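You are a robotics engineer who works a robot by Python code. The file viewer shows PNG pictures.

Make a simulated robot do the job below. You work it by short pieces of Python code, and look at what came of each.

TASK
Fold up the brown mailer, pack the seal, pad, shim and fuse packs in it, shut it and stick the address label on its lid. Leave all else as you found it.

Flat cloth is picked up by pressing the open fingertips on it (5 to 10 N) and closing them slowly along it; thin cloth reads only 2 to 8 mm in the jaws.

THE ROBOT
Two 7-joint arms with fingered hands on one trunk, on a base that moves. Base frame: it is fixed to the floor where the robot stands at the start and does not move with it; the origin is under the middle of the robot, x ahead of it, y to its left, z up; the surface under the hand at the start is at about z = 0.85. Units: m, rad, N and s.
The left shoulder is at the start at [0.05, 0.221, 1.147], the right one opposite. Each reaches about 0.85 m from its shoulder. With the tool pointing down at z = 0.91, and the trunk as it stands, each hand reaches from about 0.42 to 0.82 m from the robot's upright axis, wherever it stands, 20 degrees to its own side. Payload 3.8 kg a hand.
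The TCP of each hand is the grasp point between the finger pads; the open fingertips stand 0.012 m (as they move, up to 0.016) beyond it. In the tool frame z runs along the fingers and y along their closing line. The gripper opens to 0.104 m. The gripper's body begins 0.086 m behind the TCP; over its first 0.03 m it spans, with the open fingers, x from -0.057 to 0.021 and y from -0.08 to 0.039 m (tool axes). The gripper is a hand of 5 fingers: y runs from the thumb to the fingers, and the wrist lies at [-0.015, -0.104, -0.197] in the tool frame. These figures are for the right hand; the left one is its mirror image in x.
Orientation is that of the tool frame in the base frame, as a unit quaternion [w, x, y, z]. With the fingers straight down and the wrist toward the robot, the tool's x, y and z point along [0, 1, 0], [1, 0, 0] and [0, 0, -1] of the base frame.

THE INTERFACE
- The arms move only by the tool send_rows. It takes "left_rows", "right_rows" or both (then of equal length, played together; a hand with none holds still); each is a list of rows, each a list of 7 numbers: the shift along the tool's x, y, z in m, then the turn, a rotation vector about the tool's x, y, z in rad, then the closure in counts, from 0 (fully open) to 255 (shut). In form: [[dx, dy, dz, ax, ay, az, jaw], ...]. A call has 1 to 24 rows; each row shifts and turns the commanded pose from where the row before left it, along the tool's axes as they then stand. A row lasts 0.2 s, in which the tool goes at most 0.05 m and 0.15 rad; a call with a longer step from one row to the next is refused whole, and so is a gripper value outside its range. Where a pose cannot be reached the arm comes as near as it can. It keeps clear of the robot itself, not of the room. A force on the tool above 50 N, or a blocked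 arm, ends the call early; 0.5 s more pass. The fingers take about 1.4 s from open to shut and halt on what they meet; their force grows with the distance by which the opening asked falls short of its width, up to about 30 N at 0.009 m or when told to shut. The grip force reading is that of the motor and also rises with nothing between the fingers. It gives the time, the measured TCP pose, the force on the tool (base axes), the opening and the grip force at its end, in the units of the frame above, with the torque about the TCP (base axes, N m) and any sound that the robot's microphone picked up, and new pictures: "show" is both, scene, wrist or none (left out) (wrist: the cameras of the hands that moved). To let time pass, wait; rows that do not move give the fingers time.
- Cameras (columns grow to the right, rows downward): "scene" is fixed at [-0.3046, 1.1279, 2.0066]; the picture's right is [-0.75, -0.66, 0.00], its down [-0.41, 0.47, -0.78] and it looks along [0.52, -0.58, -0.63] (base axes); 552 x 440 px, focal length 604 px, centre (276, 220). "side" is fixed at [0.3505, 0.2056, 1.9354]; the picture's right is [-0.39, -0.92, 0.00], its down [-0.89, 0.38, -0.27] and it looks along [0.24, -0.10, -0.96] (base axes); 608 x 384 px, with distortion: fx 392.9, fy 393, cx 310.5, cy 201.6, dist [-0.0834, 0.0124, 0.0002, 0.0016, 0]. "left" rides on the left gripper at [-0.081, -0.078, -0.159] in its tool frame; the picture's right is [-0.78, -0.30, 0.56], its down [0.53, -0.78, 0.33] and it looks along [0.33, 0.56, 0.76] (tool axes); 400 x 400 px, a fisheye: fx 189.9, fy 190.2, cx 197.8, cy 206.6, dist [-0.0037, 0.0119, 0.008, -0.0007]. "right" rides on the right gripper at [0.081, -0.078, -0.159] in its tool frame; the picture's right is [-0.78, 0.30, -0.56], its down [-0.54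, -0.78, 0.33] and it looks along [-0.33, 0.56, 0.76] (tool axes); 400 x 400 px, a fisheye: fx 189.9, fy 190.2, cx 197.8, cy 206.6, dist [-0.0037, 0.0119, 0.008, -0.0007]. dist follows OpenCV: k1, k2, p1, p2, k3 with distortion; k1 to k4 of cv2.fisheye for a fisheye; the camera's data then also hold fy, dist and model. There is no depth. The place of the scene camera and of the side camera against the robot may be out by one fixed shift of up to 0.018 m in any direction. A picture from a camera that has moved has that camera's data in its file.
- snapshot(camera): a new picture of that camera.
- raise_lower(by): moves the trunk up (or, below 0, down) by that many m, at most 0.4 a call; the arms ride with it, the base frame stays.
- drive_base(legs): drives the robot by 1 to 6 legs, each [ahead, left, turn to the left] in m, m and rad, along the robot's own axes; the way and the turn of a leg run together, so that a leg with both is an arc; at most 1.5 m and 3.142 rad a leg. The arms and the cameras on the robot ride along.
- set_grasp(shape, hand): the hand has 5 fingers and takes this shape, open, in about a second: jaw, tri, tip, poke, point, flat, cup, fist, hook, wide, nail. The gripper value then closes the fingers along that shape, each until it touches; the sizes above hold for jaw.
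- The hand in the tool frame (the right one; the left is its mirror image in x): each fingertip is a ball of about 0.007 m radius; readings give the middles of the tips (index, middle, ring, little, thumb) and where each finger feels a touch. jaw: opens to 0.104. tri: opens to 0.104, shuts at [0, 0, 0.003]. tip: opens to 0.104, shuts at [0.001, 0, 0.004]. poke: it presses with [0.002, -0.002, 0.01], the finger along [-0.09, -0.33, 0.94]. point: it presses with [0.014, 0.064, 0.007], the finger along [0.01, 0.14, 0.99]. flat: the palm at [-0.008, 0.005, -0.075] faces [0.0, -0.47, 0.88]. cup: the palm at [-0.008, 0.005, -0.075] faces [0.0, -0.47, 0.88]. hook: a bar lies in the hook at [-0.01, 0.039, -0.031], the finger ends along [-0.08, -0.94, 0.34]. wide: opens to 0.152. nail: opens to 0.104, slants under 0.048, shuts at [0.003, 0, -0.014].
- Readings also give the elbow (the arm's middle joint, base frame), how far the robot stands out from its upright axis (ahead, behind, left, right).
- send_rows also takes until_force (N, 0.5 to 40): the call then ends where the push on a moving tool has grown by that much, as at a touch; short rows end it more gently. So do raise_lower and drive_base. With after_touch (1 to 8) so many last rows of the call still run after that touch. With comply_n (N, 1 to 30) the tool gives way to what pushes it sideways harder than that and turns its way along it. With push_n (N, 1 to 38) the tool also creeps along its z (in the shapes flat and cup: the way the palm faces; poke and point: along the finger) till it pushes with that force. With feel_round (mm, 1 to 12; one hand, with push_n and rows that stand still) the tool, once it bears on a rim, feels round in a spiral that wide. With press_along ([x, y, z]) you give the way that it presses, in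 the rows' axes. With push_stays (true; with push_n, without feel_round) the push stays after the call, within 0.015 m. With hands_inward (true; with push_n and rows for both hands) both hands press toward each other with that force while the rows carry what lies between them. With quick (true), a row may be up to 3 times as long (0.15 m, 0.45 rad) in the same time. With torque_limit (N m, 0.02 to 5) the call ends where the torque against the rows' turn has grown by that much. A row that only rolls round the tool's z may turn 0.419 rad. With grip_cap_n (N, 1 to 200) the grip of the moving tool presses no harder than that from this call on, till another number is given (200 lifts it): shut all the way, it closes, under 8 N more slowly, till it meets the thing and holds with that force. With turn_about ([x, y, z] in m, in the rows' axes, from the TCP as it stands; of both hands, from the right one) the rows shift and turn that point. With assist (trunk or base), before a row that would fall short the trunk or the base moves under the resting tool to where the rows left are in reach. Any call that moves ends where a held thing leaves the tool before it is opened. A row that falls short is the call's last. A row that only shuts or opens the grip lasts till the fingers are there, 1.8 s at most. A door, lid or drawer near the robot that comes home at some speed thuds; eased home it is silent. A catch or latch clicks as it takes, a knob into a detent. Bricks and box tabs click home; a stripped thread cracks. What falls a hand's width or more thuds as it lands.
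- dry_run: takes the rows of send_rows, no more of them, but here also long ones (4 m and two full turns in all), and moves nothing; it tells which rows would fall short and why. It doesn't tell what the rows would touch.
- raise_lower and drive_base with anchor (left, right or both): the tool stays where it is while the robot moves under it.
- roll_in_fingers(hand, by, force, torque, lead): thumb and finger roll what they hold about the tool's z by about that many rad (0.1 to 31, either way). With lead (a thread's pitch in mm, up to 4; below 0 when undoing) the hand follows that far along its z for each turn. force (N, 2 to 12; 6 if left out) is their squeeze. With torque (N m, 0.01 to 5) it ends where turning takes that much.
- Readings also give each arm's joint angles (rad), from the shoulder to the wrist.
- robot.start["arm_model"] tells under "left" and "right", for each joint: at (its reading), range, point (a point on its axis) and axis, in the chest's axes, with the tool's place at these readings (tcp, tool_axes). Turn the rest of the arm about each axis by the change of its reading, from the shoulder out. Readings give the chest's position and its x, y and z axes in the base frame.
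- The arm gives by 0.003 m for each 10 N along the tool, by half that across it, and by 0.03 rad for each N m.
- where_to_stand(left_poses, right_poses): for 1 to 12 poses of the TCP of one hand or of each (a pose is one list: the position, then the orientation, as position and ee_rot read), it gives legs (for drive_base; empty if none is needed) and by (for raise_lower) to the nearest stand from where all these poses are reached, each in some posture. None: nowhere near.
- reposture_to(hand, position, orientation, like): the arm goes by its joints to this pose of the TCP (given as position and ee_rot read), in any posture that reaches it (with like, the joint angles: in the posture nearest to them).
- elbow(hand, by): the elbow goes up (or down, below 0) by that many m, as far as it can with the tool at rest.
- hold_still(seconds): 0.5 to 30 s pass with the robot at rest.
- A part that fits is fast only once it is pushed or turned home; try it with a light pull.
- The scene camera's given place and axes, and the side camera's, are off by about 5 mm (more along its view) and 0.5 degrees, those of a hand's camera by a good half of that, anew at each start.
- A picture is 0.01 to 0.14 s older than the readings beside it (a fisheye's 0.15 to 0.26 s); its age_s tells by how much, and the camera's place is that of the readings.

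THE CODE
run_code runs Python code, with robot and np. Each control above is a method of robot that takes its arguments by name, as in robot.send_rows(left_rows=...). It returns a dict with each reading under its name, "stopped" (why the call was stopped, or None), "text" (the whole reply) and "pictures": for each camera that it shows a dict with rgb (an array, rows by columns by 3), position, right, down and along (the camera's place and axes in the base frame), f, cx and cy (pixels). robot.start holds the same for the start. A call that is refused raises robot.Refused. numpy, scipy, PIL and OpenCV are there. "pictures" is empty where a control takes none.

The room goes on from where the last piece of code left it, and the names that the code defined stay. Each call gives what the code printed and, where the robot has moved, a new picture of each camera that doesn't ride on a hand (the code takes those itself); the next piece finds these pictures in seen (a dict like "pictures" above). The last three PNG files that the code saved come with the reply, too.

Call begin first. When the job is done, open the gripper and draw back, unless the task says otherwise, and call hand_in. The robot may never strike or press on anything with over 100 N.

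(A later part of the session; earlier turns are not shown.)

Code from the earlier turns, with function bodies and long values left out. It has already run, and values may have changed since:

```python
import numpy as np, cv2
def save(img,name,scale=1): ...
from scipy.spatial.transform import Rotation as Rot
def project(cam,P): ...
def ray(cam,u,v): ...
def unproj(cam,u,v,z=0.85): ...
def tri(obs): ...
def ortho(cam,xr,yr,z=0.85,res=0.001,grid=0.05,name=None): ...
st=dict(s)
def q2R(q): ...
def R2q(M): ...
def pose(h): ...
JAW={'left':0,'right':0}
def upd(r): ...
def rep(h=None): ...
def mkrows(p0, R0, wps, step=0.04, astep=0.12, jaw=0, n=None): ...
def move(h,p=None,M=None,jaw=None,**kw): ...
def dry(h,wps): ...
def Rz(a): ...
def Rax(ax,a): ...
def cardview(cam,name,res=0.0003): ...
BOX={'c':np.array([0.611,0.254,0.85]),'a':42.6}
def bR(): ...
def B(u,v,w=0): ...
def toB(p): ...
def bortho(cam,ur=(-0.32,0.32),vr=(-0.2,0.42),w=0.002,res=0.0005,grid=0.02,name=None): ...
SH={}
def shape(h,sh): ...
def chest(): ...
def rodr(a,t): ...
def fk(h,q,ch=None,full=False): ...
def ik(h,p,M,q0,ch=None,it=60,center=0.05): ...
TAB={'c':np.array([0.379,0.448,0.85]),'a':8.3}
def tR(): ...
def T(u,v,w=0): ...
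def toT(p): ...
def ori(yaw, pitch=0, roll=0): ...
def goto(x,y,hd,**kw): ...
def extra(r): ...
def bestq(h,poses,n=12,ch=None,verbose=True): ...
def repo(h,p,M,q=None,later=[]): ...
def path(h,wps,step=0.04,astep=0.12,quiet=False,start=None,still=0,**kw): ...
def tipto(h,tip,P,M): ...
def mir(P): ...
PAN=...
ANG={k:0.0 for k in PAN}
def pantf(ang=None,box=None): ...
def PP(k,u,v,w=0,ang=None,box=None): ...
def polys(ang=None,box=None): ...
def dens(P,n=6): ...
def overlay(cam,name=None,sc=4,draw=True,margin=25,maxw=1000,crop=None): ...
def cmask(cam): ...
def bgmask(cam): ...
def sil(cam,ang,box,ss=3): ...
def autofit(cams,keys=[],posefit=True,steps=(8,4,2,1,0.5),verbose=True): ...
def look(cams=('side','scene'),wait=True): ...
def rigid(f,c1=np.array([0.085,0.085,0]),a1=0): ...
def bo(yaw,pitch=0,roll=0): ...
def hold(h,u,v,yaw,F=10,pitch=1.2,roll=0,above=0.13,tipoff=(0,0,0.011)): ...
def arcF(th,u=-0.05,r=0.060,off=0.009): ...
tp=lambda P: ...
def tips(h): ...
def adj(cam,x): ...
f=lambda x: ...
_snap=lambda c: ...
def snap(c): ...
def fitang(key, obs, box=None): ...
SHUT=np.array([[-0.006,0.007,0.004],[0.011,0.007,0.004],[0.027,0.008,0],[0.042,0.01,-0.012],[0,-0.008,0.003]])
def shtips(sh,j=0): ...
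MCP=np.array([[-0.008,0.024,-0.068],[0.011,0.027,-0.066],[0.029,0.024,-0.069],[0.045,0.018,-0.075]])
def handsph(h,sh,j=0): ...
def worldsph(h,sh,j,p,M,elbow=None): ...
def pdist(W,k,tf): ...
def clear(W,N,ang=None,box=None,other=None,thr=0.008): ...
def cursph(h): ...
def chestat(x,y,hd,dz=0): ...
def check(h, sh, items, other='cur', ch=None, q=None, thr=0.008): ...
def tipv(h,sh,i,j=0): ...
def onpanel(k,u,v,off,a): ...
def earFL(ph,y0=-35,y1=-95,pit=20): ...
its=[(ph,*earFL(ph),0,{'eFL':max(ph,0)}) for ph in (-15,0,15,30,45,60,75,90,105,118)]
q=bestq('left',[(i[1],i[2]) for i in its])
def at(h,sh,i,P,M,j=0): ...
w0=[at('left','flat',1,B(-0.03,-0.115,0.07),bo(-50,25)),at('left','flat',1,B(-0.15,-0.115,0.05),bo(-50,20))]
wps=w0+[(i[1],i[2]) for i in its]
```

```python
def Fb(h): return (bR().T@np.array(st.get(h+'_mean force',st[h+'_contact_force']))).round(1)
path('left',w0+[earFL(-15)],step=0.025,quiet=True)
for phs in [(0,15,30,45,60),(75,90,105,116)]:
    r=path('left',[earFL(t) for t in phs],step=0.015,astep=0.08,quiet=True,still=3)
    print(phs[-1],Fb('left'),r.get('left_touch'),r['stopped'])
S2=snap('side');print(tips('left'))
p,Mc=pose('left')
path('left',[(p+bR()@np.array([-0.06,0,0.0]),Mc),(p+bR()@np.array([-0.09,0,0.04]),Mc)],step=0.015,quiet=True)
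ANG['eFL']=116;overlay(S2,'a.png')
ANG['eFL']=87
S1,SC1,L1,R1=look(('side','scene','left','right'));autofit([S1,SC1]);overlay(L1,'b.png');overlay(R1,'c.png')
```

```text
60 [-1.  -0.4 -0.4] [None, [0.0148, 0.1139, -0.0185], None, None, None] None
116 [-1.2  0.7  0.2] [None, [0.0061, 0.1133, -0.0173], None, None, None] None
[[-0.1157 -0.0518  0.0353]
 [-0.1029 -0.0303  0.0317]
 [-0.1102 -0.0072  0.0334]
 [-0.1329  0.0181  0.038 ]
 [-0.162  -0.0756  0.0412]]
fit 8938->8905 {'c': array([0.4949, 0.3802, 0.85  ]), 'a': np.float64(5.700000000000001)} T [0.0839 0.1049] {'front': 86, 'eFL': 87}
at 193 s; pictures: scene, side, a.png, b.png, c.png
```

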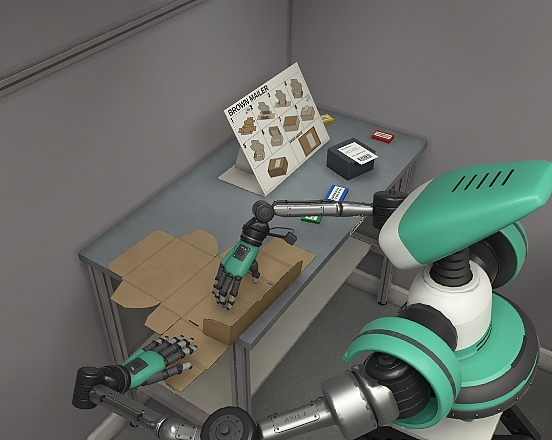

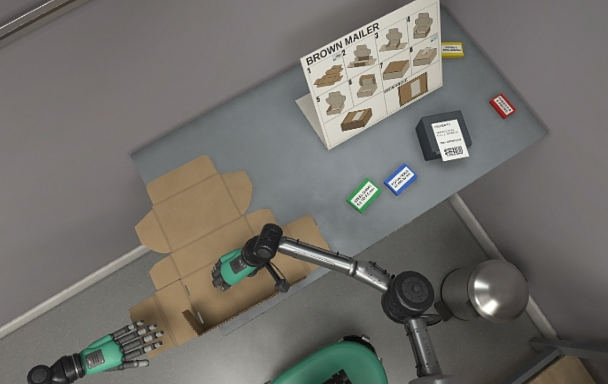

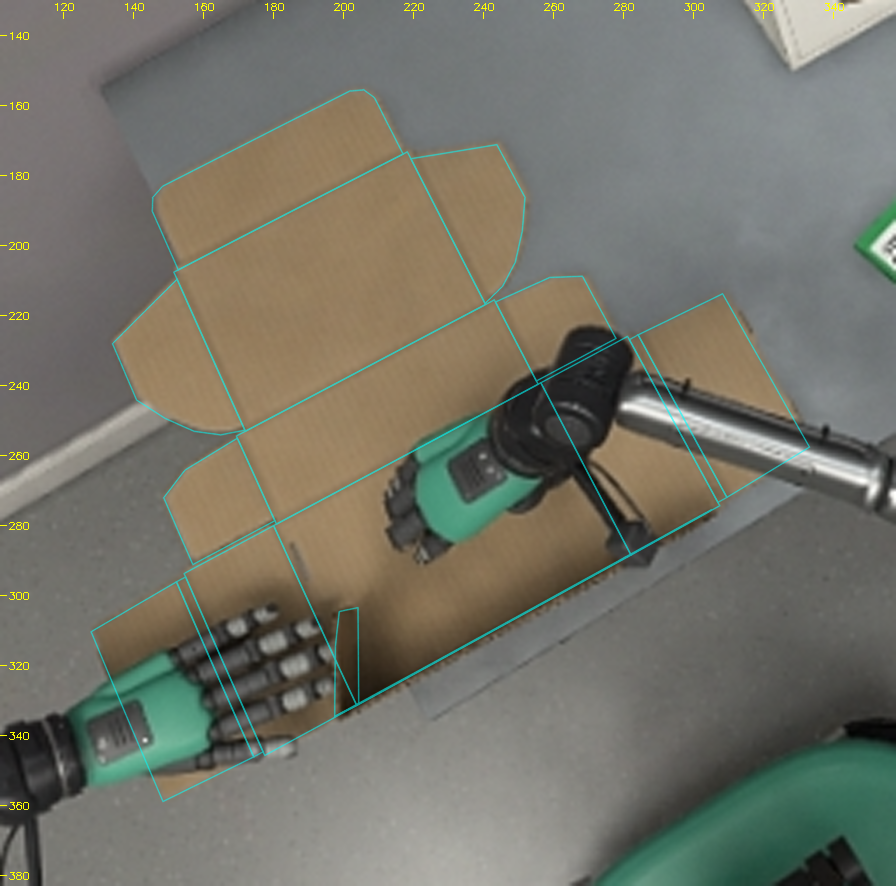

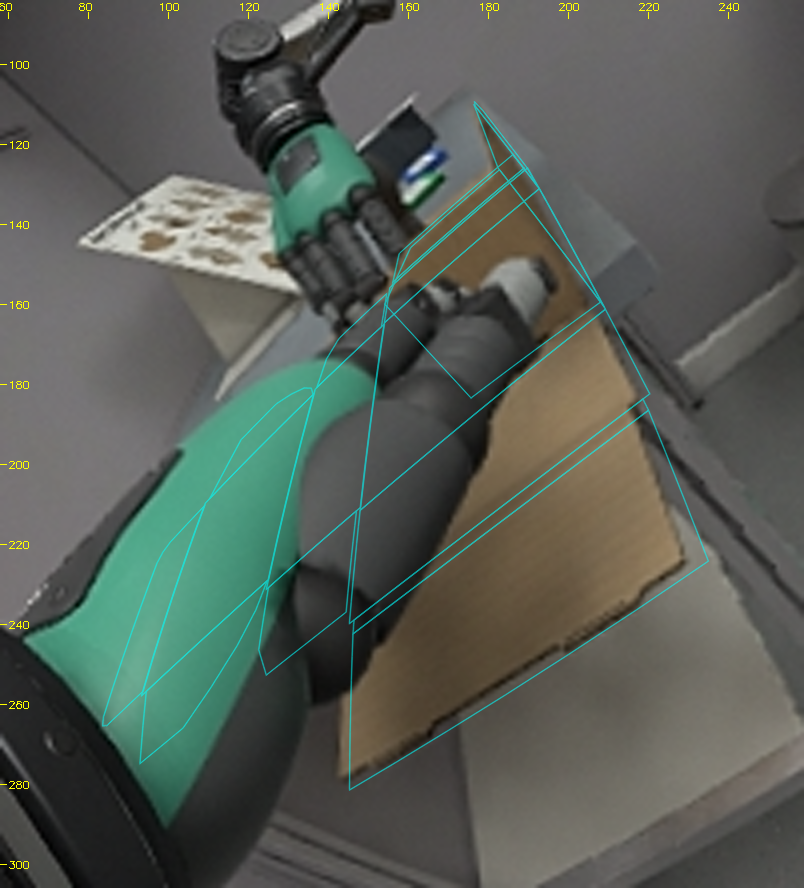

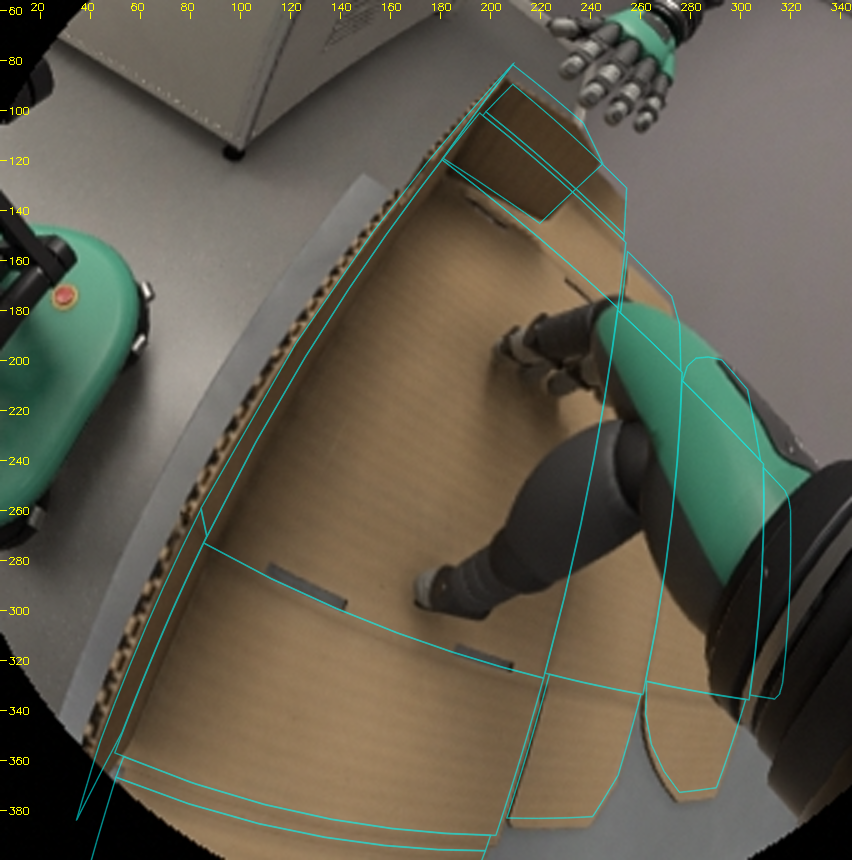

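```python
ANG['eFL']=85;ANG['front']=84
def backrot(th): return Rax(bR()[:,0],th)
def st1(th):
    M=backrot(max(th,0)*0.75)@bo(-70-10*max(th,0)/70,43)
    u=-112+22*np.clip((th-10)/25,0,1)
    return at('left','flat',1,onpanel('back',u,195,9,{'back':th}),M)
def st2(th):
    # palm toward the wall
    M=backrot(min(th,100)*0.8+18-180)@Rz(0)@ori(BOX['a']-90,12)
    M=Rax(backrot(th)@np.array([0,0,1.]),-12)@M
    return at('left','flat',1,onpanel('back',-75,165,9,{'back':th}),M)
Mh=bo(85,1.2,-24);ph=B(-0.005,-0.012,0.011)
holdS=worldsph('right','jaw',0,ph,Mh)
for a in (0,118): print('hold',clear(*holdS,dict(ANG,back=a),thr=0.02))
I1=[(t,*st1(t),0,{'back':max(t,0)}) for t in (-6,0,15,30,50,75)]
I2=[(t,*st2(t),0,{'back':t}) for t in (45,60,75,90,105,118)]
for (tu,tv,hd) in [(0.1,-0.37,0),(0.0,-0.37,0),(-0.03,-0.37,-10)]:
    p=T(tu,tv);ch=chestat(p[0],p[1],8.3+hd,-0.04);print('BASE',tu,tv,hd)
    bestq('right',[(ph,Mh)],ch=ch,n=6)
    q=bestq('left',[i[1:3] for i in I1],ch=ch,n=6);check('left','flat',I1,holdS,ch,q)
    q=bestq('left',[i[1:3] for i in I2],ch=ch,n=6);check('left','flat',I2,holdS,ch,q)
```

```text
hold ['floor-tip0 -3', 'front-th 15', 'TABLE-tip0 -1']
hold ['floor-tip0 -3', 'front-th 15', 'back-f3 15', 'lid-wrist 4', 'tuck-wrist 0', 'wR-wrist 8', 'TABLE-tip0 -1']
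BASE 0.1 -0.37 0
bestq (np.float64(-0.4531910346114465), np.float64(2.9612362128566904e-16), array([ 1.2132,  0.6689, -1.2348,  2.0601,  0.9615, -1.0316, -0.2379]), array([ 0.3487, -0.0432,  0.9944]))
bestq (np.float64(-0.15613607074131597), np.float64(0.021276118819694694), array([ 1.0566,  0.1739,  0.4712,  0.3549,  1.1113, -1.548 , -1.8794]), array([0.2717, 0.6179, 0.9506]))
-6 ik FAIL 0.021 []
0 ik FAIL 0.017 ['eBL-f0 4', 'lid-tip1 1', 'wL-f2 -2']
15 ik FAIL 0.021 ['eBL-f0 3', 'lid-tip1 1', 'wL-f1 -3']
30 ik FAIL 0.016 ['back-f0 7', 'eBL-f0 2', 'lid-f1 -1', 'wL-f1 -4', 'iL-cam 7']
50 ik 0.16 ['back-f0 6', 'eBL-tip4 0', 'lid-f1 -1', 'wL-f1 -5', 'iL-cam 3']
75 ik 0.37 ['back-f0 6', 'eBL-tip4 -6', 'lid-f1 -1', 'wL-f0 -6', 'iL-cam 5']
bestq (np.float64(-0.020000000000000018), np.float64(0.2577694691026877), array([ 1.4336,  0.2166, -0.6127,  0.0549,  2.1195, -1.9871,  0.3436]), array([0.316 , 0.6068, 1.0474]))
45 ik FAIL 0.250 ['back-tip1 4', 'lid-tip0 -5']
60 ik FAIL 0.235 ['back-tip1 4', 'lid-tip0 -4']
75 ik FAIL 0.209 ['back-tip1 4', 'lid-tip0 -3']
90 ik FAIL 0.187 ['back-tip1 4', 'lid-tip0 -2']
105 ik FAIL 0.175 ['back-tip2 2', 'eBL-tip3 5', 'lid-tip1 0']
118 ik FAIL 0.080 ['back-tip3 -5', 'eBL-tip3 -5', 'lid-tip1 0']
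BASE 0.0 -0.37 0
bestq (np.float64(-0.34750512583033366), np.float64(2.221134463756302e-16), array([ 1.0911,  0.9849, -1.0856,  2.1658,  1.1669, -0.9466, -0.4785]), array([ 0.2812, -0.0225,  1.0083]))
bestq (np.float64(-0.15747244782052966), np.float64(0.0005344992077543325), array([ 1.1329,  0.0737,  0.2739,  0.1924,  1.2655, -1.3515, -1.935 ]), array([0.2787, 0.6854, 0.9683]))
-6 ik 0.16 []
0 ik 0.37 ['eBL-f0 4', 'lid-tip1 1', 'wL-f2 -2']
15 ik 0.16 ['eBL-f0 3', 'lid-tip1 1', 'wL-f1 -3']
30 ik 0.35 ['back-f0 7', 'eBL-f0 2', 'lid-f1 -1', 'wL-f1 -4', 'iL-cam 7']
50 ik 0.48 ['back-f0 6', 'eBL-tip4 0', 'lid-f1 -1', 'wL-f1 -5', 'iL-cam 3']
75 ik 0.54 ['back-f0 6', 'eBL-tip4 -6', 'lid-f1 -1', 'wL-f0 -6', 'iL-cam 5']
bestq (np.float64(-0.020000000000000018), np.float64(0.2614210375551508), array([ 1.3012,  0.0935, -0.029 ,  0.0775, -1.0512,  1.9871, -2.3935]), array([0.2986, 0.6853, 1.0145]))
45 ik FAIL 0.210 ['back-tip1 4', 'lid-tip0 -5']
60 ik FAIL 0.184 ['back-tip1 4', 'lid-tip0 -4']
75 ik FAIL 0.157 ['back-tip1 4', 'lid-tip0 -3']
90 ik FAIL 0.173 ['back-tip1 4', 'lid-tip0 -2']
105 ik FAIL 0.154 ['back-tip2 2', 'eBL-tip3 5', 'lid-tip1 0']
118 ik FAIL 0.092 ['back-tip3 -5', 'eBL-tip3 -5', 'lid-tip1 0']
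BASE -0.03 -0.37 -10
bestq (np.float64(-0.4922070847895399), np.float64(3.2099971967481595e-16), array([ 1.1361,  0.7994, -1.1081,  2.0211,  1.2572, -0.9901, -0.6669]), array([0.2381, 0.0038, 0.9935]))
bestq (np.float64(-0.8194613068980858), np.float64(4.570066463828303e-16), array([ 1.0087,  0.6499, -1.1611,  0.8544, -0.3105,  0.9131,  1.212 ]), array([0.2628, 0.7918, 0.9516]))
-6 ik 0.82 []
0 ik 0.86 ['eBL-f0 4', 'lid-tip1 1', 'wL-f2 -2']
15 ik 0.83 ['eBL-f0 3', 'lid-tip1 1', 'wL-f1 -3']
30 ik 0.86 ['back-f0 7', 'eBL-f0 2', 'lid-f1 -1', 'wL-f1 -4', 'iL-cam 7']
50 ik 0.97 ['back-f0 6', 'eBL-tip4 0', 'lid-f1 -1', 'wL-f1 -5', 'iL-cam 3']
75 ik 1.06 ['back-f0 6', 'eBL-tip4 -6', 'lid-f1 -1', 'wL-f0 -6', 'iL-cam 5']
bestq (np.float64(-0.020000000000000018), np.float64(0.19195653498127557), array([ 1.1977,  0.277 , -0.7057,  0.3576, -0.4592,  1.8865, -2.3632]), array([0.323 , 0.6964, 0.9824]))
45 ik FAIL 0.167 ['back-tip1 4', 'lid-tip0 -5']
60 ik FAIL 0.144 ['back-tip1 4', 'lid-tip0 -4']
75 ik FAIL 0.122 ['back-tip1 4', 'lid-tip0 -3']
90 ik FAIL 0.119 ['back-tip1 4', 'lid-tip0 -2']
105 ik FAIL 0.061 ['back-tip2 2', 'eBL-tip3 5', 'lid-tip1 0']
118 ik FAIL 0.011 ['back-tip3 -5', 'eBL-tip3 -5', 'lid-tip1 0']
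at 193 s; pictures: none, as the robot has not moved
```

```python
def st1(th):
    M=backrot(max(th,0)*0.6)@bo(-70-18*max(th,0)/70,48)
    u=-115+22*np.clip((th-10)/25,0,1)
    return at('left','flat',1,onpanel('back',u,200,9,{'back':th}),M)
def st2(th,pit=22,tw=0):
    M=backrot(th+max(0,75-th)*0.4-180)@ori(BOX['a']-90,pit)
    M=Rax(backrot(th)@np.array([0,0,1.]),tw)@M
    return at('left','flat',1,onpanel('back',-80,160,9+max(0,75-th)*0.25,{'back':th}),M)
I1=[(t,*st1(t),0,{'back':max(t,0)}) for t in (-6,0,15,30,50,75)]
I2=[(t,*st2(t),0,{'back':t}) for t in (50,60,75,90,105,118)]
for (tu,tv,hd,hy) in [(-0.12,-0.36,-20,80),(-0.18,-0.32,-28,75),(-0.22,-0.28,-35,70)]:
    p=T(tu,tv);ch=chestat(p[0],p[1],8.3+hd,-0.04);print('BASE',tu,tv,hd)
    Mh=bo(hy,1.2,-26);holdS=worldsph('right','jaw',0,ph,Mh)
    print('hold',clear(*holdS,dict(ANG,back=118),thr=0.02))
    bestq('right',[(ph,Mh)],ch=ch,n=6)
    q=bestq('left',[i[1:3] for i in I1],ch=ch,n=6);check('left','flat',I1,holdS,ch,q)
    q=bestq('left',[i[1:3] for i in I2],ch=ch,n=10);check('left','flat',I2,holdS,ch,q)
```

```text
BASE -0.12 -0.36 -20
hold ['floor-tip0 -3', 'front-th 9', 'back-f3 12', 'lid-f3 10', 'tuck-wrist 15', 'TABLE-tip0 -1']
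bestq (np.float64(-0.573835795752474), np.float64(2.3650418022583765e-16), array([ 1.119 ,  0.7807, -1.0674,  1.9394,  1.3505, -0.9926, -0.8697]), array([0.1606, 0.0643, 0.9894]))
bestq (np.float64(-0.9783166758977937), np.float64(5.101824233744323e-16), array([ 0.8621,  0.7535, -1.0994,  1.0446, -0.0815,  0.7345,  1.0237]), array([0.2906, 0.8645, 0.939 ]))
-6 ik 1.01 []
0 ik 1.05 ['lid-tip1 3', 'wL-tip1 1']
15 ik 0.99 ['lid-tip1 1', 'wL-f1 0']
30 ik 0.98 ['eBL-tip4 5', 'lid-f1 0', 'wL-f1 0']
50 ik 1.05 ['eBL-tip4 -2', 'lid-f1 0', 'wL-f0 -3']
75 ik 1.10 ['eBL-tip4 -9', 'lid-tip0 -2', 'wL-f0 -5']
bestq (np.float64(-0.020170936437705622), np.float64(0.009961267435140433), array([ 1.1178,  0.2509, -0.1327,  0.3387,  2.0014, -1.987 ,  0.2985]), array([0.3555, 0.737 , 0.969 ]))
50 ik FAIL 0.011 ['back-tip1 7', 'lid-tip0 -1', 'wL-f0 5']
60 ik 0.05 ['back-tip1 5', 'lid-tip0 -2', 'wL-f0 4']
75 ik 0.15 ['back-tip1 1', 'eBL-tip3 5', 'lid-tip0 -4', 'wL-f0 2']
90 ik 0.23 ['back-tip1 1', 'eBL-tip3 5', 'lid-tip0 -4', 'wL-f0 2']
105 ik 0.33 ['back-tip1 1', 'eBL-tip3 5', 'lid-tip0 -4', 'wL-f0 2']
118 ik 0.42 ['back-tip1 1', 'eBL-tip3 5', 'lid-tip0 -4', 'wL-f0 2']
BASE -0.18 -0.32 -28
hold ['floor-tip0 -3', 'front-th 6', 'back-f3 8', 'lid-f3 7', 'TABLE-tip0 -1']
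bestq (np.float64(-0.5639341431899445), np.float64(2.660596112650574e-16), array([ 1.0985,  0.7933, -1.0444,  1.9493,  1.3969, -1.0097, -0.9418]), array([0.1223, 0.1107, 0.9874]))
bestq (np.float64(-0.9237254145243814), np.float64(5.106840472887857e-16), array([ 0.6447,  0.9137, -0.9764,  1.3723,  0.1099,  0.5068,  0.8258]), array([0.3297, 0.9378, 0.9384]))
-6 ik 1.14 []
0 ik 1.10 ['lid-tip1 3', 'wL-tip1 1']
15 ik 1.14 ['lid-tip1 1', 'wL-f1 0']
30 ik 1.14 ['eBL-tip4 5', 'lid-f1 0', 'wL-f1 0']
50 ik 1.08 ['eBL-tip4 -2', 'lid-f1 0', 'wL-f0 -3']
75 ik 0.92 ['eBL-tip4 -9', 'lid-tip0 -2', 'wL-f0 -5']
bestq (np.float64(-0.27421761714894655), np.float64(5.232953264115944e-16), array([ 0.724 ,  0.3442, -0.0866,  0.9681,  2.1671, -1.7329,  0.4882]), array([0.3522, 0.8023, 0.8896]))
50 ik 0.27 ['back-tip1 7', 'lid-tip0 -1', 'wL-f0 5']
60 ik 0.29 ['back-tip1 5', 'lid-tip0 -2', 'wL-f0 4']
75 ik 0.34 ['back-tip1 1', 'eBL-tip3 5', 'lid-tip0 -4', 'wL-f0 2']
90 ik 0.40 ['back-tip1 1', 'eBL-tip3 5', 'lid-tip0 -4', 'wL-f0 2']
105 ik 0.47 ['back-tip1 1', 'eBL-tip3 5', 'lid-tip0 -4', 'wL-f0 2']
118 ik 0.55 ['back-tip1 1', 'eBL-tip3 5', 'lid-tip0 -4', 'wL-f0 2']
BASE -0.22 -0.28 -35
hold ['floor-tip0 -3', 'front-th 4', 'back-f3 5', 'lid-f3 4', 'TABLE-tip0 -1']
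bestq (np.float64(-0.544860868918057), np.float64(1.968720576877457e-16), array([ 1.0897,  0.7952, -1.0409,  1.9684,  1.4109, -1.0183, -0.9644]), array([0.0969, 0.1493, 0.986 ]))
bestq (np.float64(-0.6862782531053844), np.float64(4.386668699850493e-16), array([ 0.3453,  0.9794, -0.7327,  1.5983,  0.2823,  0.367 ,  0.5915]), array([0.3651, 0.9815, 0.9326]))
-6 ik 0.91 []
0 ik 0.88 ['lid-tip1 3', 'wL-tip1 1']
15 ik 0.90 ['lid-tip1 1', 'wL-f1 0']
30 ik 0.89 ['eBL-tip4 5', 'lid-f1 0', 'wL-f1 0']
50 ik 0.83 ['eBL-tip4 -2', 'lid-f1 0', 'wL-f0 -3']
75 ik 0.69 ['eBL-tip4 -9', 'lid-tip0 -2', 'wL-f0 -5']
bestq (np.float64(-0.41334533712396615), np.float64(6.135945301531219e-16), array([ 0.4707,  0.3536,  0.0441,  1.3058,  2.1547, -1.5938,  0.5622]), array([0.3599, 0.8398, 0.8544]))
50 ik 0.40 ['back-tip1 7', 'lid-tip0 -1', 'wL-f0 5']
60 ik 0.42 ['back-tip1 5', 'lid-tip0 -2', 'wL-f0 4']
75 ik 0.46 ['back-tip1 1', 'eBL-tip3 5', 'lid-tip0 -4', 'wL-f0 2']
90 ik 0.51 ['back-tip1 1', 'eBL-tip3 5', 'lid-tip0 -4', 'wL-f0 2']
105 ik 0.58 ['back-tip1 1', 'eBL-tip3 5', 'lid-tip0 -4', 'wL-f0 2']
118 ik 0.60 ['back-tip1 1', 'eBL-tip3 5', 'lid-tip0 -4', 'wL-f0 2']
at 193 s; pictures: none, as the robot has not moved
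```

```python
def up(h,dz,**kw):
    p,Mc=pose(h);return path(h,[(p+[0,0,min(dz,0.02)],Mc),(p+[0,0,dz],Mc)],step=0.02,quiet=True,**kw)
up('right',0.17);up('left',0.08)
p=T(-0.18,-0.32);goto(p[0],p[1],8.3-28)
upd(robot.raise_lower(by=-0.04));rep();print(st['chest position'])
S1,SC1=look();autofit([S1,SC1]);overlay(S1,'a.png')
```

```text
[0.0355, 0.5769, -0.345] None
left p [0.6372 0.6843 0.9059] z [-0.16 -0.3  -0.94] y [-0.42 -0.84  0.34] F [0.5, 0.5, 0.5] gap 0.0959 gf 0.1
right p [0.5534 0.3627 0.9797] z [ 0.01  0.02 -1.  ] y [0.38 0.92 0.02] F [-0.1, 0.6, -0.1] gap 0.104 gf 0.1
[0.0611, 0.566, 1.1084]
fit 8220->8170 {'c': array([0.4949, 0.3817, 0.85  ]), 'a': np.float64(5.300000000000001)} T [0.0824 0.1051] {'front': 84, 'eFL': 85}
at 204 s; pictures: scene, side, a.png
```

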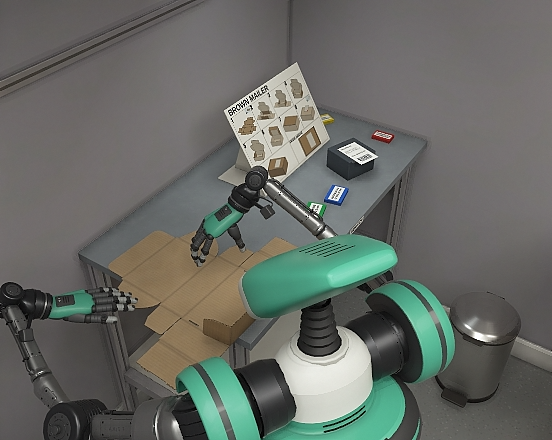

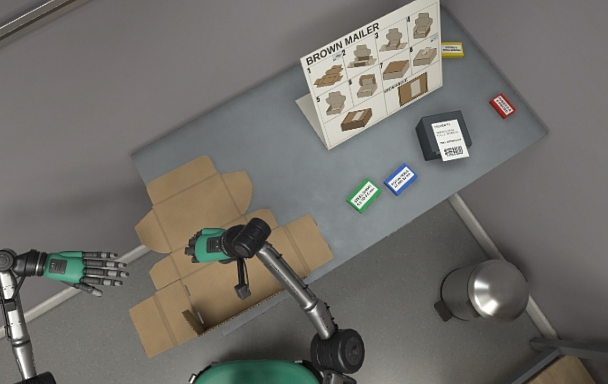

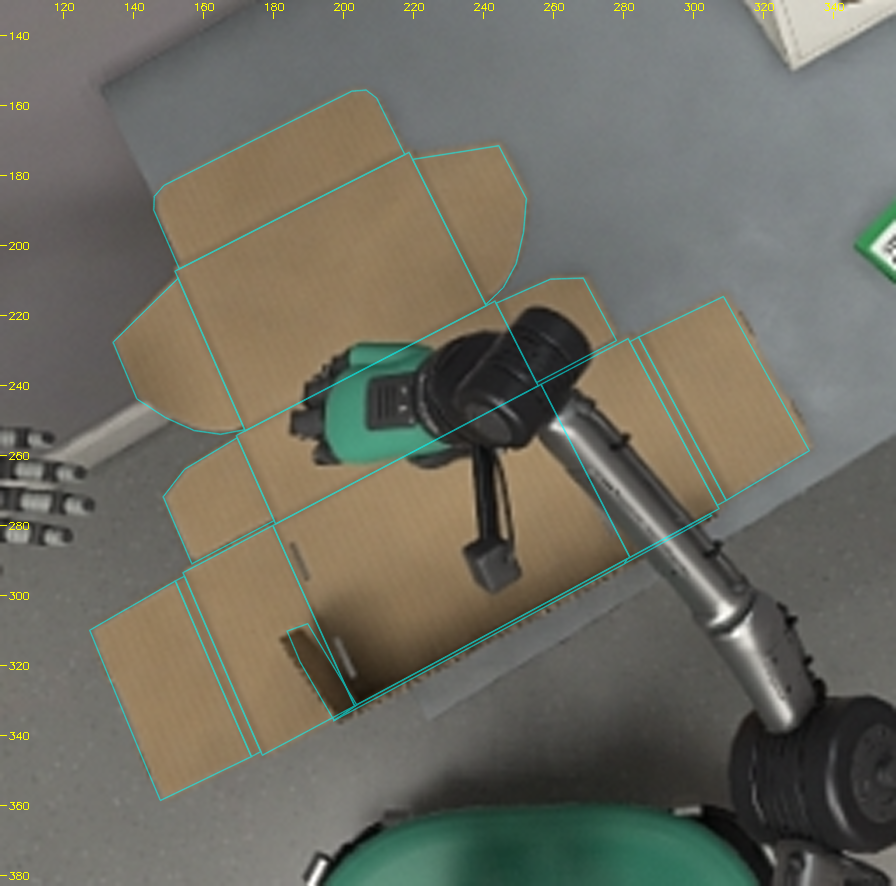

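```python
ANG['front']=82;ANG['eFL']=80
Mh=bo(80,1.8,-25);ph=B(-0.005,-0.010,0.012)
wps=[(ph-0.13*Mh[:,2]+[0,0,0.02],Mh),(ph-0.08*Mh[:,2]+[0,0,0.005],Mh),(ph-0.04*Mh[:,2]+[0,0,0.005],Mh),(ph+[0,0,0.012],Mh)]
check('right','jaw',[(i,*w,0,{}) for i,w in enumerate(wps)],thr=0.012)
print(dry('right',wps))
path('right',wps,step=0.02,quiet=True)
r=move('right',ph-[0,0,0.008],Mh,step=0.003,until_force=3,quiet=True)
r=upd(robot.send_rows(right_rows=[[0,0,0,0,0,0,0]]*7,push_n=20,push_stays=True,press_along=list(map(float,Mh.T@[0,0,-1]))));extra(r);rep('right');print(tips('right'),st['right_moment'])
```

```text
0 ik 0.35 []
1 ik 0.40 []
2 ik 0.46 []
3 ik 0.54 ['floor-tip4 10']
every row is in reach
right fingertips at the last pose, as now bent (base frame): [[0.485, 0.444, 0.871], [0.501, 0.443, 0.877], [0.515, 0.443, 0.888], [0.52, 0.439, 0.911], [0.482, 0.326, 0.871]]
  > right_touch: [[0.0083, 0.062, 0.0082], -, -, -, [0.0021, -0.0689, 0.0065]]
  > right joints allow a turn about the tool's z of: [2.094, -2.793]
right p [0.4843 0.386  0.8622] z [ 0.43  0.01 -0.9 ] y [0.06 1.   0.04] F [-0.5, 0.2, 21.8] gap 0.0939 gf 0.0
[[-0.0626 -0.0045  0.0097]
 [-0.061   0.01    0.0151]
 [-0.0597  0.0243  0.0273]
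 [-0.0553  0.029   0.0496]
 [ 0.0564 -0.0186  0.0103]] [0.06, 0.05, -0.06]
at 212 s; pictures: scene, side
```

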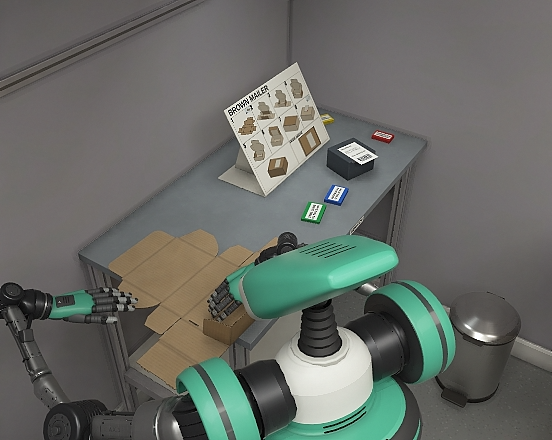

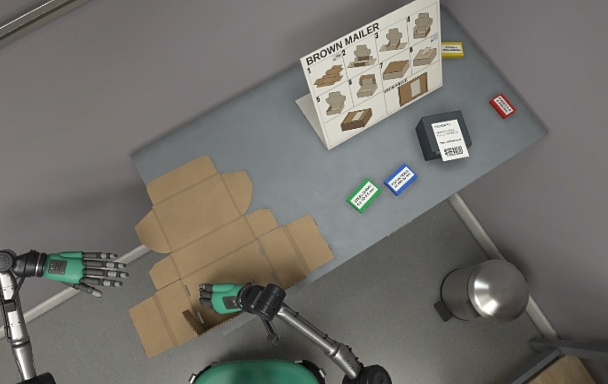

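```python
def st1(th):
    M=backrot(max(th,0)*0.85)@bo(-70-8*max(th,0)/60,48)
    u=-117+20*np.clip((th-10)/25,0,1)
    return at('left','flat',1,onpanel('back',u,200,9,{'back':th}),M)
a0=st1(-7)
pre=[(a0[0]+bR()@np.array([-0.13,0.02,0.05]),a0[1]),(a0[0]+bR()@np.array([-0.12,0.01,-0.005]),a0[1]),(a0[0]+bR()@np.array([-0.05,0,-0.005]),a0[1])]
I1=[('p',*w,0,{}) for w in pre]+[(t,*st1(t),0,{'back':max(t,0)}) for t in (-7,0,15,30,45,62)]
check('left','flat',I1,thr=0.012)
print(dry('left',[i[1:3] for i in I1]))
```

```text
p ik 0.87 []
p ik 0.74 []
p ik 0.65 []
-7 ik 0.61 []
0 ik 0.64 ['eBL-f0 10', 'lid-tip1 4', 'wL-tip1 1']
15 ik 0.63 ['eBL-f0 10', 'lid-tip1 2', 'wL-tip1 1']
30 ik 0.62 ['eBL-f0 10', 'lid-tip1 0', 'wL-f1 1']
45 ik 0.62 ['eBL-f0 10', 'lid-tip1 0', 'wL-f1 0']
62 ik 0.62 ['eBL-tip4 8', 'lid-tip1 0', 'wL-f1 0']
every row is in reach
left fingertips at the last pose, as now bent (base frame): [[0.615, 0.497, 0.935], [0.628, 0.492, 0.957], [0.641, 0.506, 0.971], [0.655, 0.535, 0.979], [0.602, 0.532, 0.898]]
at 214 s; pictures: scene, side
```

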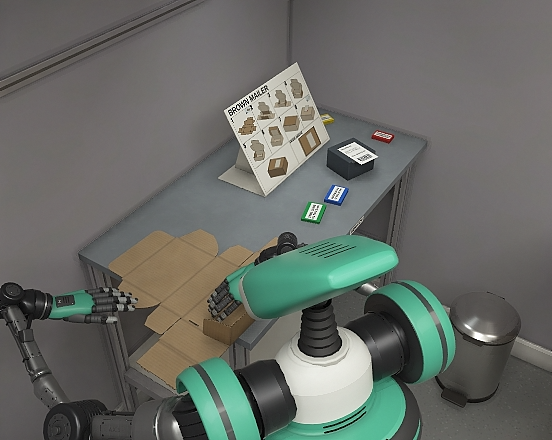

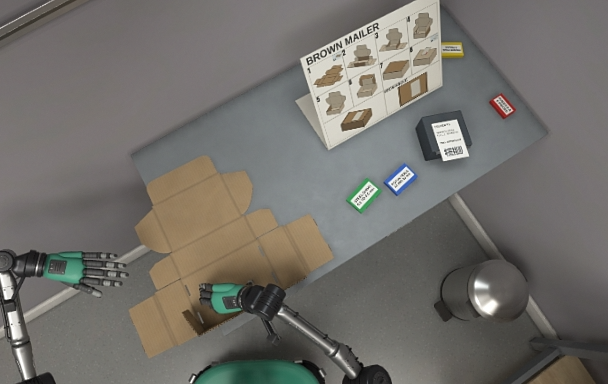

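```python
path('left',pre,step=0.025,quiet=True)
r=path('left',[st1(-7)],step=0.01,until_force=4,quiet=True);print(r['stopped'],tips('left'))
r=path('left',[st1(t) for t in (0,8,15,22,30)],step=0.008,astep=0.06,quiet=True,still=3)
print(Fb('left'),r.get('left_touch'),r['stopped']);rep('right')
ANG['back']=28
S1,SC1,R1=look(('side','scene','right'),wait=False);autofit([S1,SC1],['back','lid']);overlay(S1,'a.png');overlay(R1,'b.png')
```

```text
None [[-0.1198  0.1706 -0.0271]
 [-0.1171  0.1964 -0.0242]
 [-0.1328  0.2136 -0.0274]
 [-0.1633  0.2274 -0.0347]
 [-0.1498  0.1305 -0.0427]]
[-1.3  1.5 -2.4] [None, [0.0057, 0.1098, -0.0263], None, None, None] None
right p [0.4845 0.3856 0.8627] z [ 0.43  0.   -0.9 ] y [0.07 1.   0.04] F [-1.3, -0.6, 20.8] gap 0.0921 gf 0.0
fit 7893->7585 {'c': array([0.4949, 0.3822, 0.85  ]), 'a': np.float64(5.300000000000001)} T [0.0819 0.1052] {'front': 82, 'back': 26, 'eFL': 80, 'lid': 7}
at 229 s; pictures: scene, side, a.png, b.png
```

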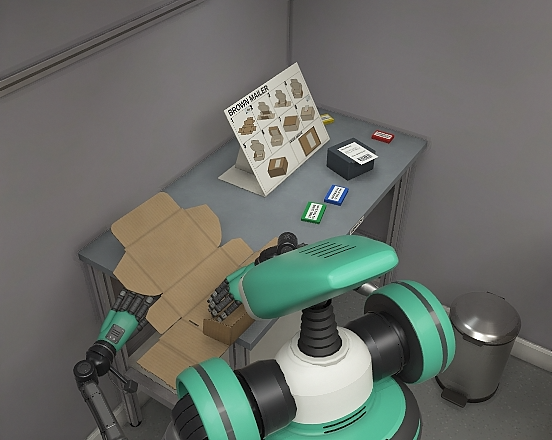

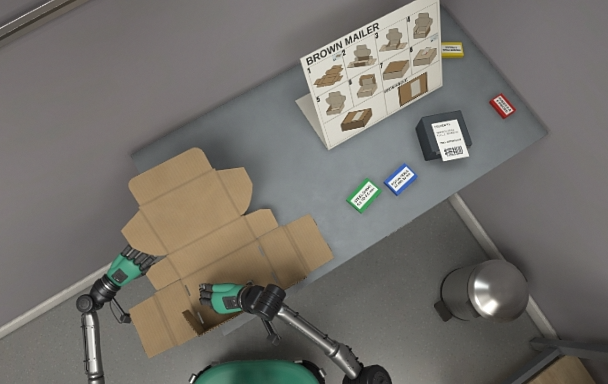

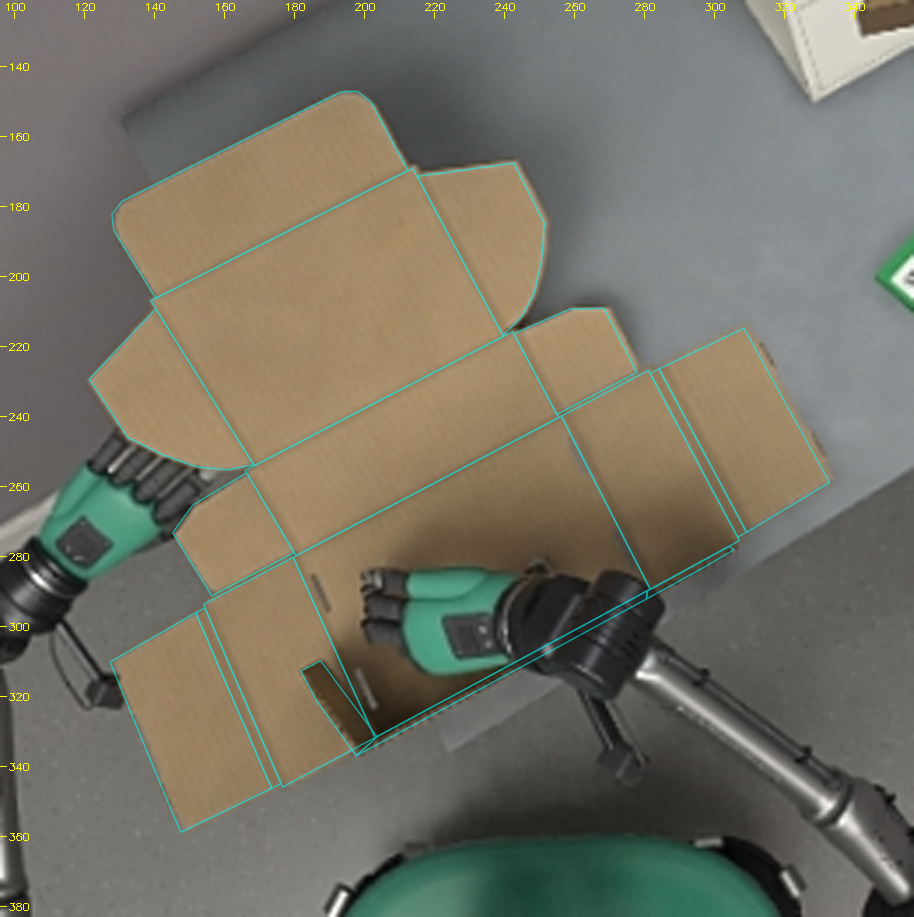

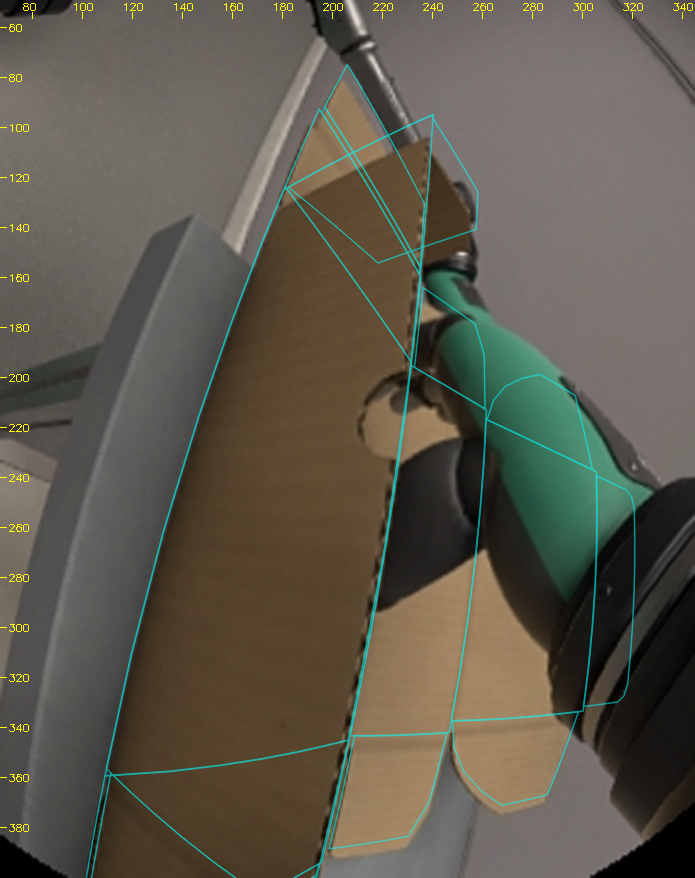

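```python
check('left','flat',[(t,*st1(t),0,{'back':t-4,'lid':8}) for t in (62,70,76)],thr=0.015)
r=path('left',[st1(t) for t in (38,46,54,62,69,76)],step=0.012,astep=0.08,quiet=True,still=3)
print(Fb('left'),r.get('left_touch'),r['stopped']);rep('right')
S2=snap('side')
r=path('left',[st1(t) for t in (62,48,33)],step=0.012,astep=0.08,quiet=True,still=3);print(Fb('left'))
p,Mc=pose('left')
path('left',[(p+bR()@np.array([-0.13,0.01,-0.01]),Mc)],step=0.02,quiet=True)
ANG['back']=44;ANG['lid']=0
S1,SC1=look();autofit([S1,SC1],['back','lid']);overlay(S1,'a.png');overlay(SC1,'b.png')
```

```text
62 ik 0.66 ['back-f0 11', 'eBL-tip4 4', 'lid-f1 -2', 'wL-f1 -3']
70 ik 0.63 ['back-f0 11', 'eBL-tip4 3', 'lid-f1 -2', 'wL-f1 -3']
76 ik 0.63 ['back-f0 12', 'eBL-tip4 2', 'lid-f1 -2', 'wL-f1 -3']
[ 0.6  1.6 -0.5] [None, [0.0086, 0.1003, -0.0385], None, None, None] None
right p [0.4843 0.3857 0.8627] z [ 0.43  0.   -0.9 ] y [0.07 1.   0.04] F [-1.2, -0.7, 21.2] gap 0.0918 gf 0.0
[ 0.   0.1 -0.3]
fit 7639->7503 {'c': array([0.4949, 0.3822, 0.85  ]), 'a': np.float64(5.300000000000001)} T [0.0819 0.1052] {'front': 82, 'back': 43, 'eFL': 80, 'lid': -1}
at 243 s; pictures: scene, side, a.png, b.png
```

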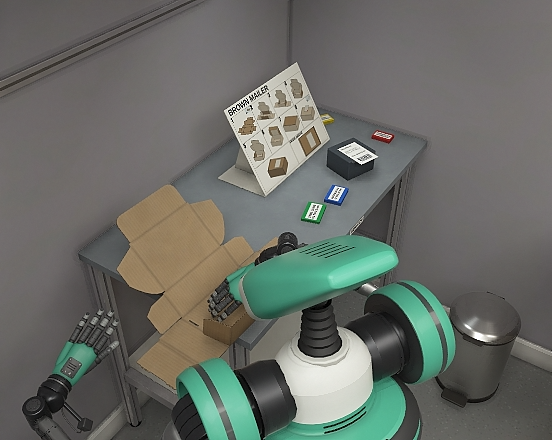

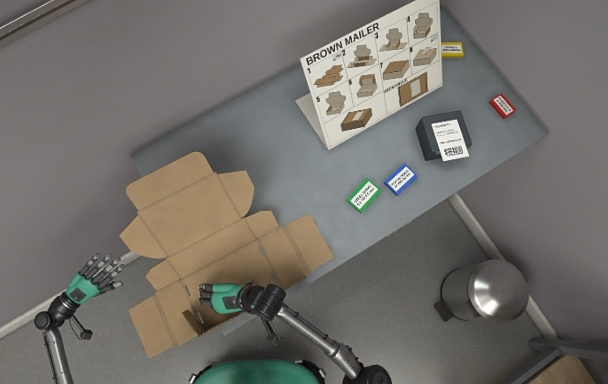

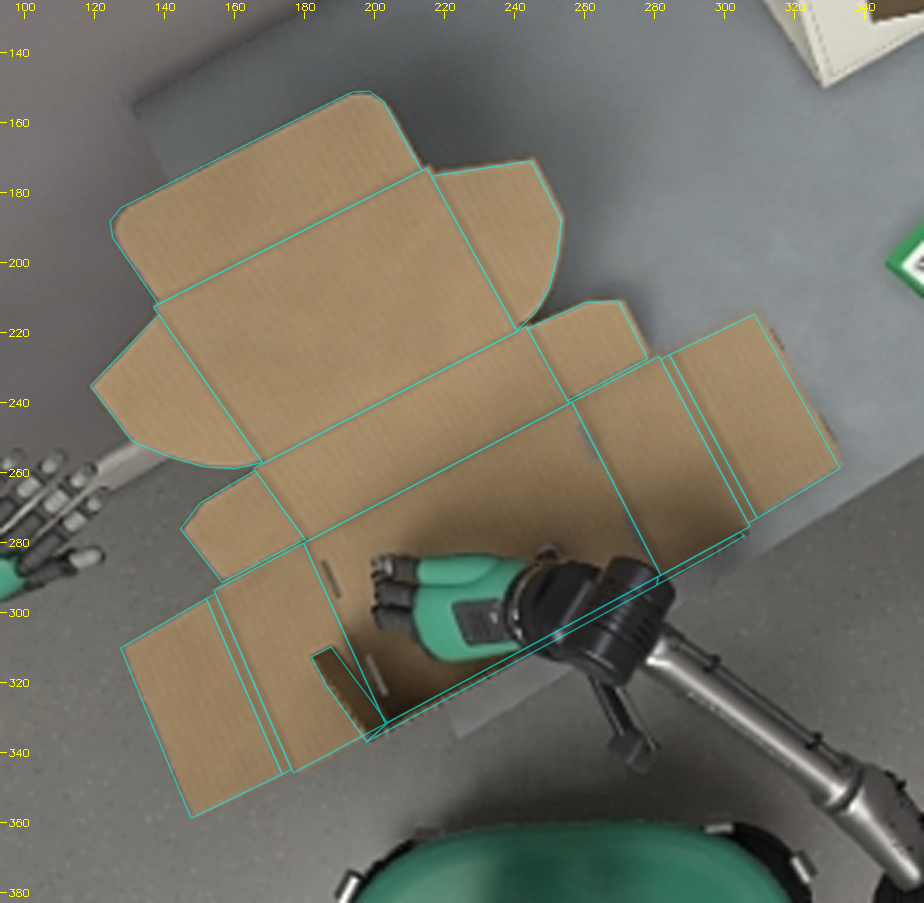

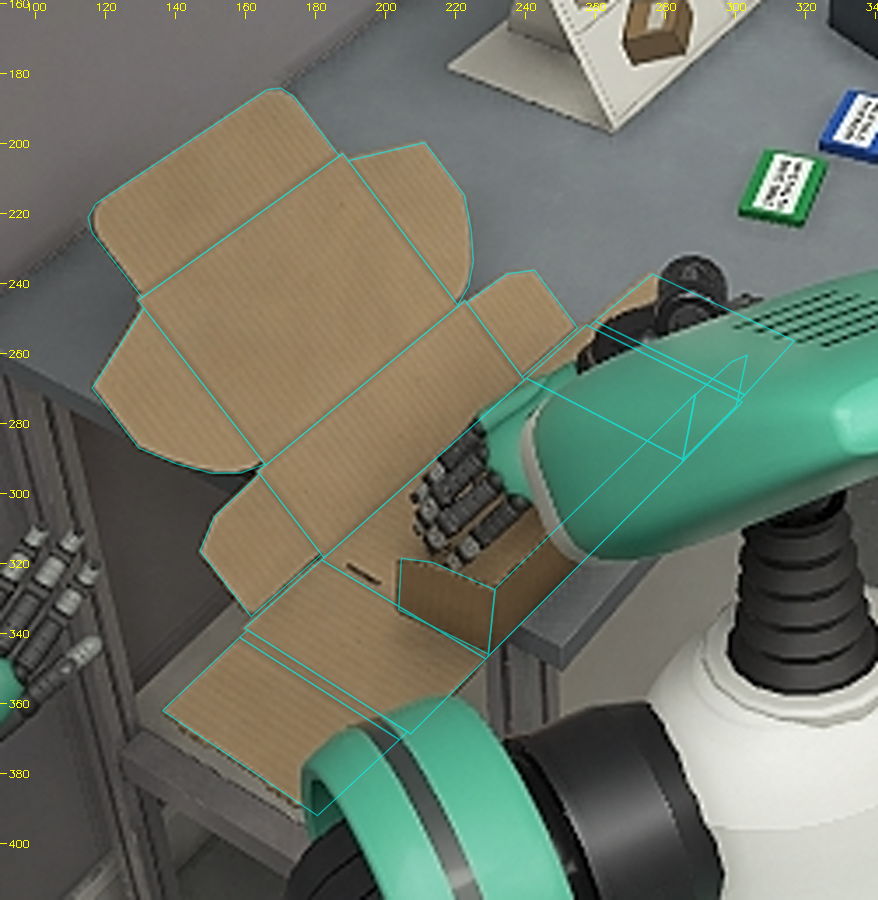

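```python
ANG['lid']=0
def st2(th,pit=20,off=9,th0=None):
    f=np.clip((th-43)/37,0,1)
    M=backrot(th+max(0,70-th)*0.35-180)@ori(BOX['a']-90,pit)
    return at('left','flat',1,onpanel('back',-98+23*f,176-26*f,off+max(0,70-th)*0.2,{'back':th}),M)
a0=st2(43,off=20)
pre=[(a0[0]+bR()@np.array([-0.16,0.0,0.02]),a0[1]),(a0[0]+bR()@np.array([-0.10,0.0,0]),a0[1]),a0]
I2=[('p',*w,0,{}) for w in pre]+[(t,*st2(t),0,{'back':t}) for t in (43,52,60,75,90,105,120)]
q=bestq('left',[i[1:3] for i in I2],n=10);check('left','flat',I2,q=q,thr=0.012)
print(st['left_joint angles'])
print(dry('left',[i[1:3] for i in I2]))
```

```text
bestq (np.float64(-0.020000000000000018), np.float64(0.018963342321505962), array([ 0.6958,  0.6467,  0.0176,  0.8613,  2.4553, -1.9871,  0.6441]), array([0.3625, 0.8814, 0.9104]))
p ik FAIL 0.014 []
p ik 0.04 []
p ik 0.17 ['lid-tip0 10', 'wL-tip0 10']
43 ik 0.20 ['lid-tip0 -1', 'wL-tip0 -2']
52 ik 0.23 ['back-tip2 9', 'lid-tip0 -2', 'wL-tip0 -2']
60 ik 0.26 ['back-tip1 5', 'eBL-tip3 10', 'lid-tip0 -3', 'wL-tip0 1']
75 ik 0.32 ['back-tip1 1', 'eBL-tip3 6', 'lid-tip0 -4', 'wL-f0 4']
90 ik 0.38 ['back-tip1 0', 'eBL-tip3 7', 'lid-tip0 -4', 'wL-f0 6']
105 ik 0.45 ['back-tip1 0', 'eBL-tip3 7', 'lid-tip0 -4', 'wL-f0 6']
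120 ik 0.55 ['back-tip1 1', 'eBL-tip3 7', 'lid-tip0 -4', 'wL-f0 6', 'OTHER tip1-f3 19']
[0.295, 0.51, 0.25, 1.36, 2.077, -1.169, -2.037]
every row is in reach
left fingertips at the last pose, as now bent (base frame): [[0.523, 0.473, 0.938], [0.538, 0.461, 0.92], [0.549, 0.472, 0.902], [0.561, 0.498, 0.884], [0.515, 0.515, 0.969]]
at 245 s; pictures: scene, side
```

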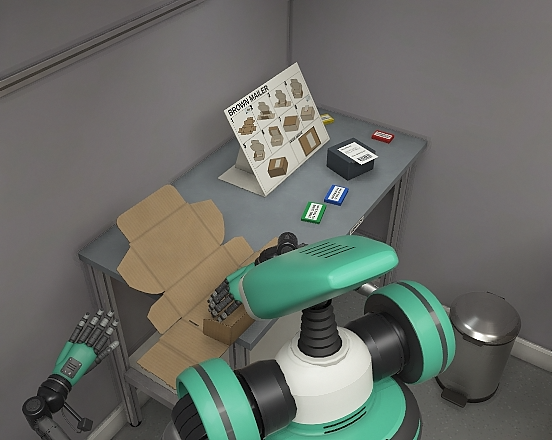

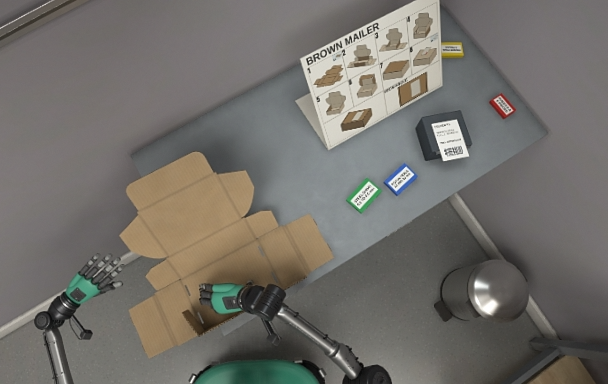

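```python
def via(h,p1,M1,pt,n=6,start=None):
    p0,M0=pose(h) if start is None else start
    rv=Rot.from_matrix(M1@M0.T).as_rotvec();a=p0+M0@pt;b=np.array(p1)+M1@pt;out=[]
    for f in np.linspace(0,1,n+1)[1:]:
        Mx=Rot.from_rotvec(rv*f).as_matrix()@M0;out.append((a+(b-a)*f-Mx@pt,Mx))
    return out
tr=via('left',*pre[0],tipv('left','flat',1),8)
check('left','flat',[(i,*w,0,{}) for i,w in enumerate(tr)],thr=0.03)
txt=dry('left',tr+[i[1:3] for i in I2[1:]]);print(txt)
if txt.startswith('every'):
    path('left',tr,step=0.03,quiet=True)
    r=path('left',pre[1:],step=0.012,until_force=3,quiet=True);print(r['stopped'],tips('left'))
    r=path('left',[st2(t) for t in (43,52,60,68,75,82,90)],step=0.012,astep=0.08,quiet=True,still=3)
    print(Fb('left'),r.get('left_touch'),r['stopped']);rep('right')
    ANG['back']=88
    S1,SC1=look(wait=False);autofit([S1,SC1],['back','lid']);overlay(S1,'a.png');overlay(SC1,'b.png')
```

```text
0 ik 0.69 []
1 ik 0.58 []
2 ik 0.47 []
3 ik 0.36 []
4 ik 0.24 []
5 ik 0.12 []
6 ik 0.03 []
7 ik FAIL 0.014 []
every row is in reach
left fingertips at the last pose, as now bent (base frame): [[0.523, 0.473, 0.938], [0.538, 0.461, 0.92], [0.549, 0.472, 0.902], [0.561, 0.498, 0.884], [0.515, 0.515, 0.969]]
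None [[-0.1137  0.1766  0.0669]
 [-0.1007  0.1644  0.0488]
 [-0.11    0.1521  0.0306]
 [-0.1346  0.1415  0.0092]
 [-0.1565  0.2024  0.083 ]]
[0.2 2.4 0.4] [[-0.0125, 0.093, -0.0175], [0.0108, 0.1029, -0.0121], None, None, None] None
right p [0.4859 0.3867 0.8623] z [ 0.43  0.01 -0.9 ] y [0.07 1.   0.04] F [-0.2, 0.8, 21.4] gap 0.0918 gf 0.1
fit 7846->7728 {'c': array([0.4949, 0.3842, 0.85  ]), 'a': np.float64(5.300000000000001)} T [0.0799 0.1055] {'front': 82, 'back': 88, 'eFL': 80, 'lid': 2}
at 266 s; pictures: scene, side, a.png, b.png
```

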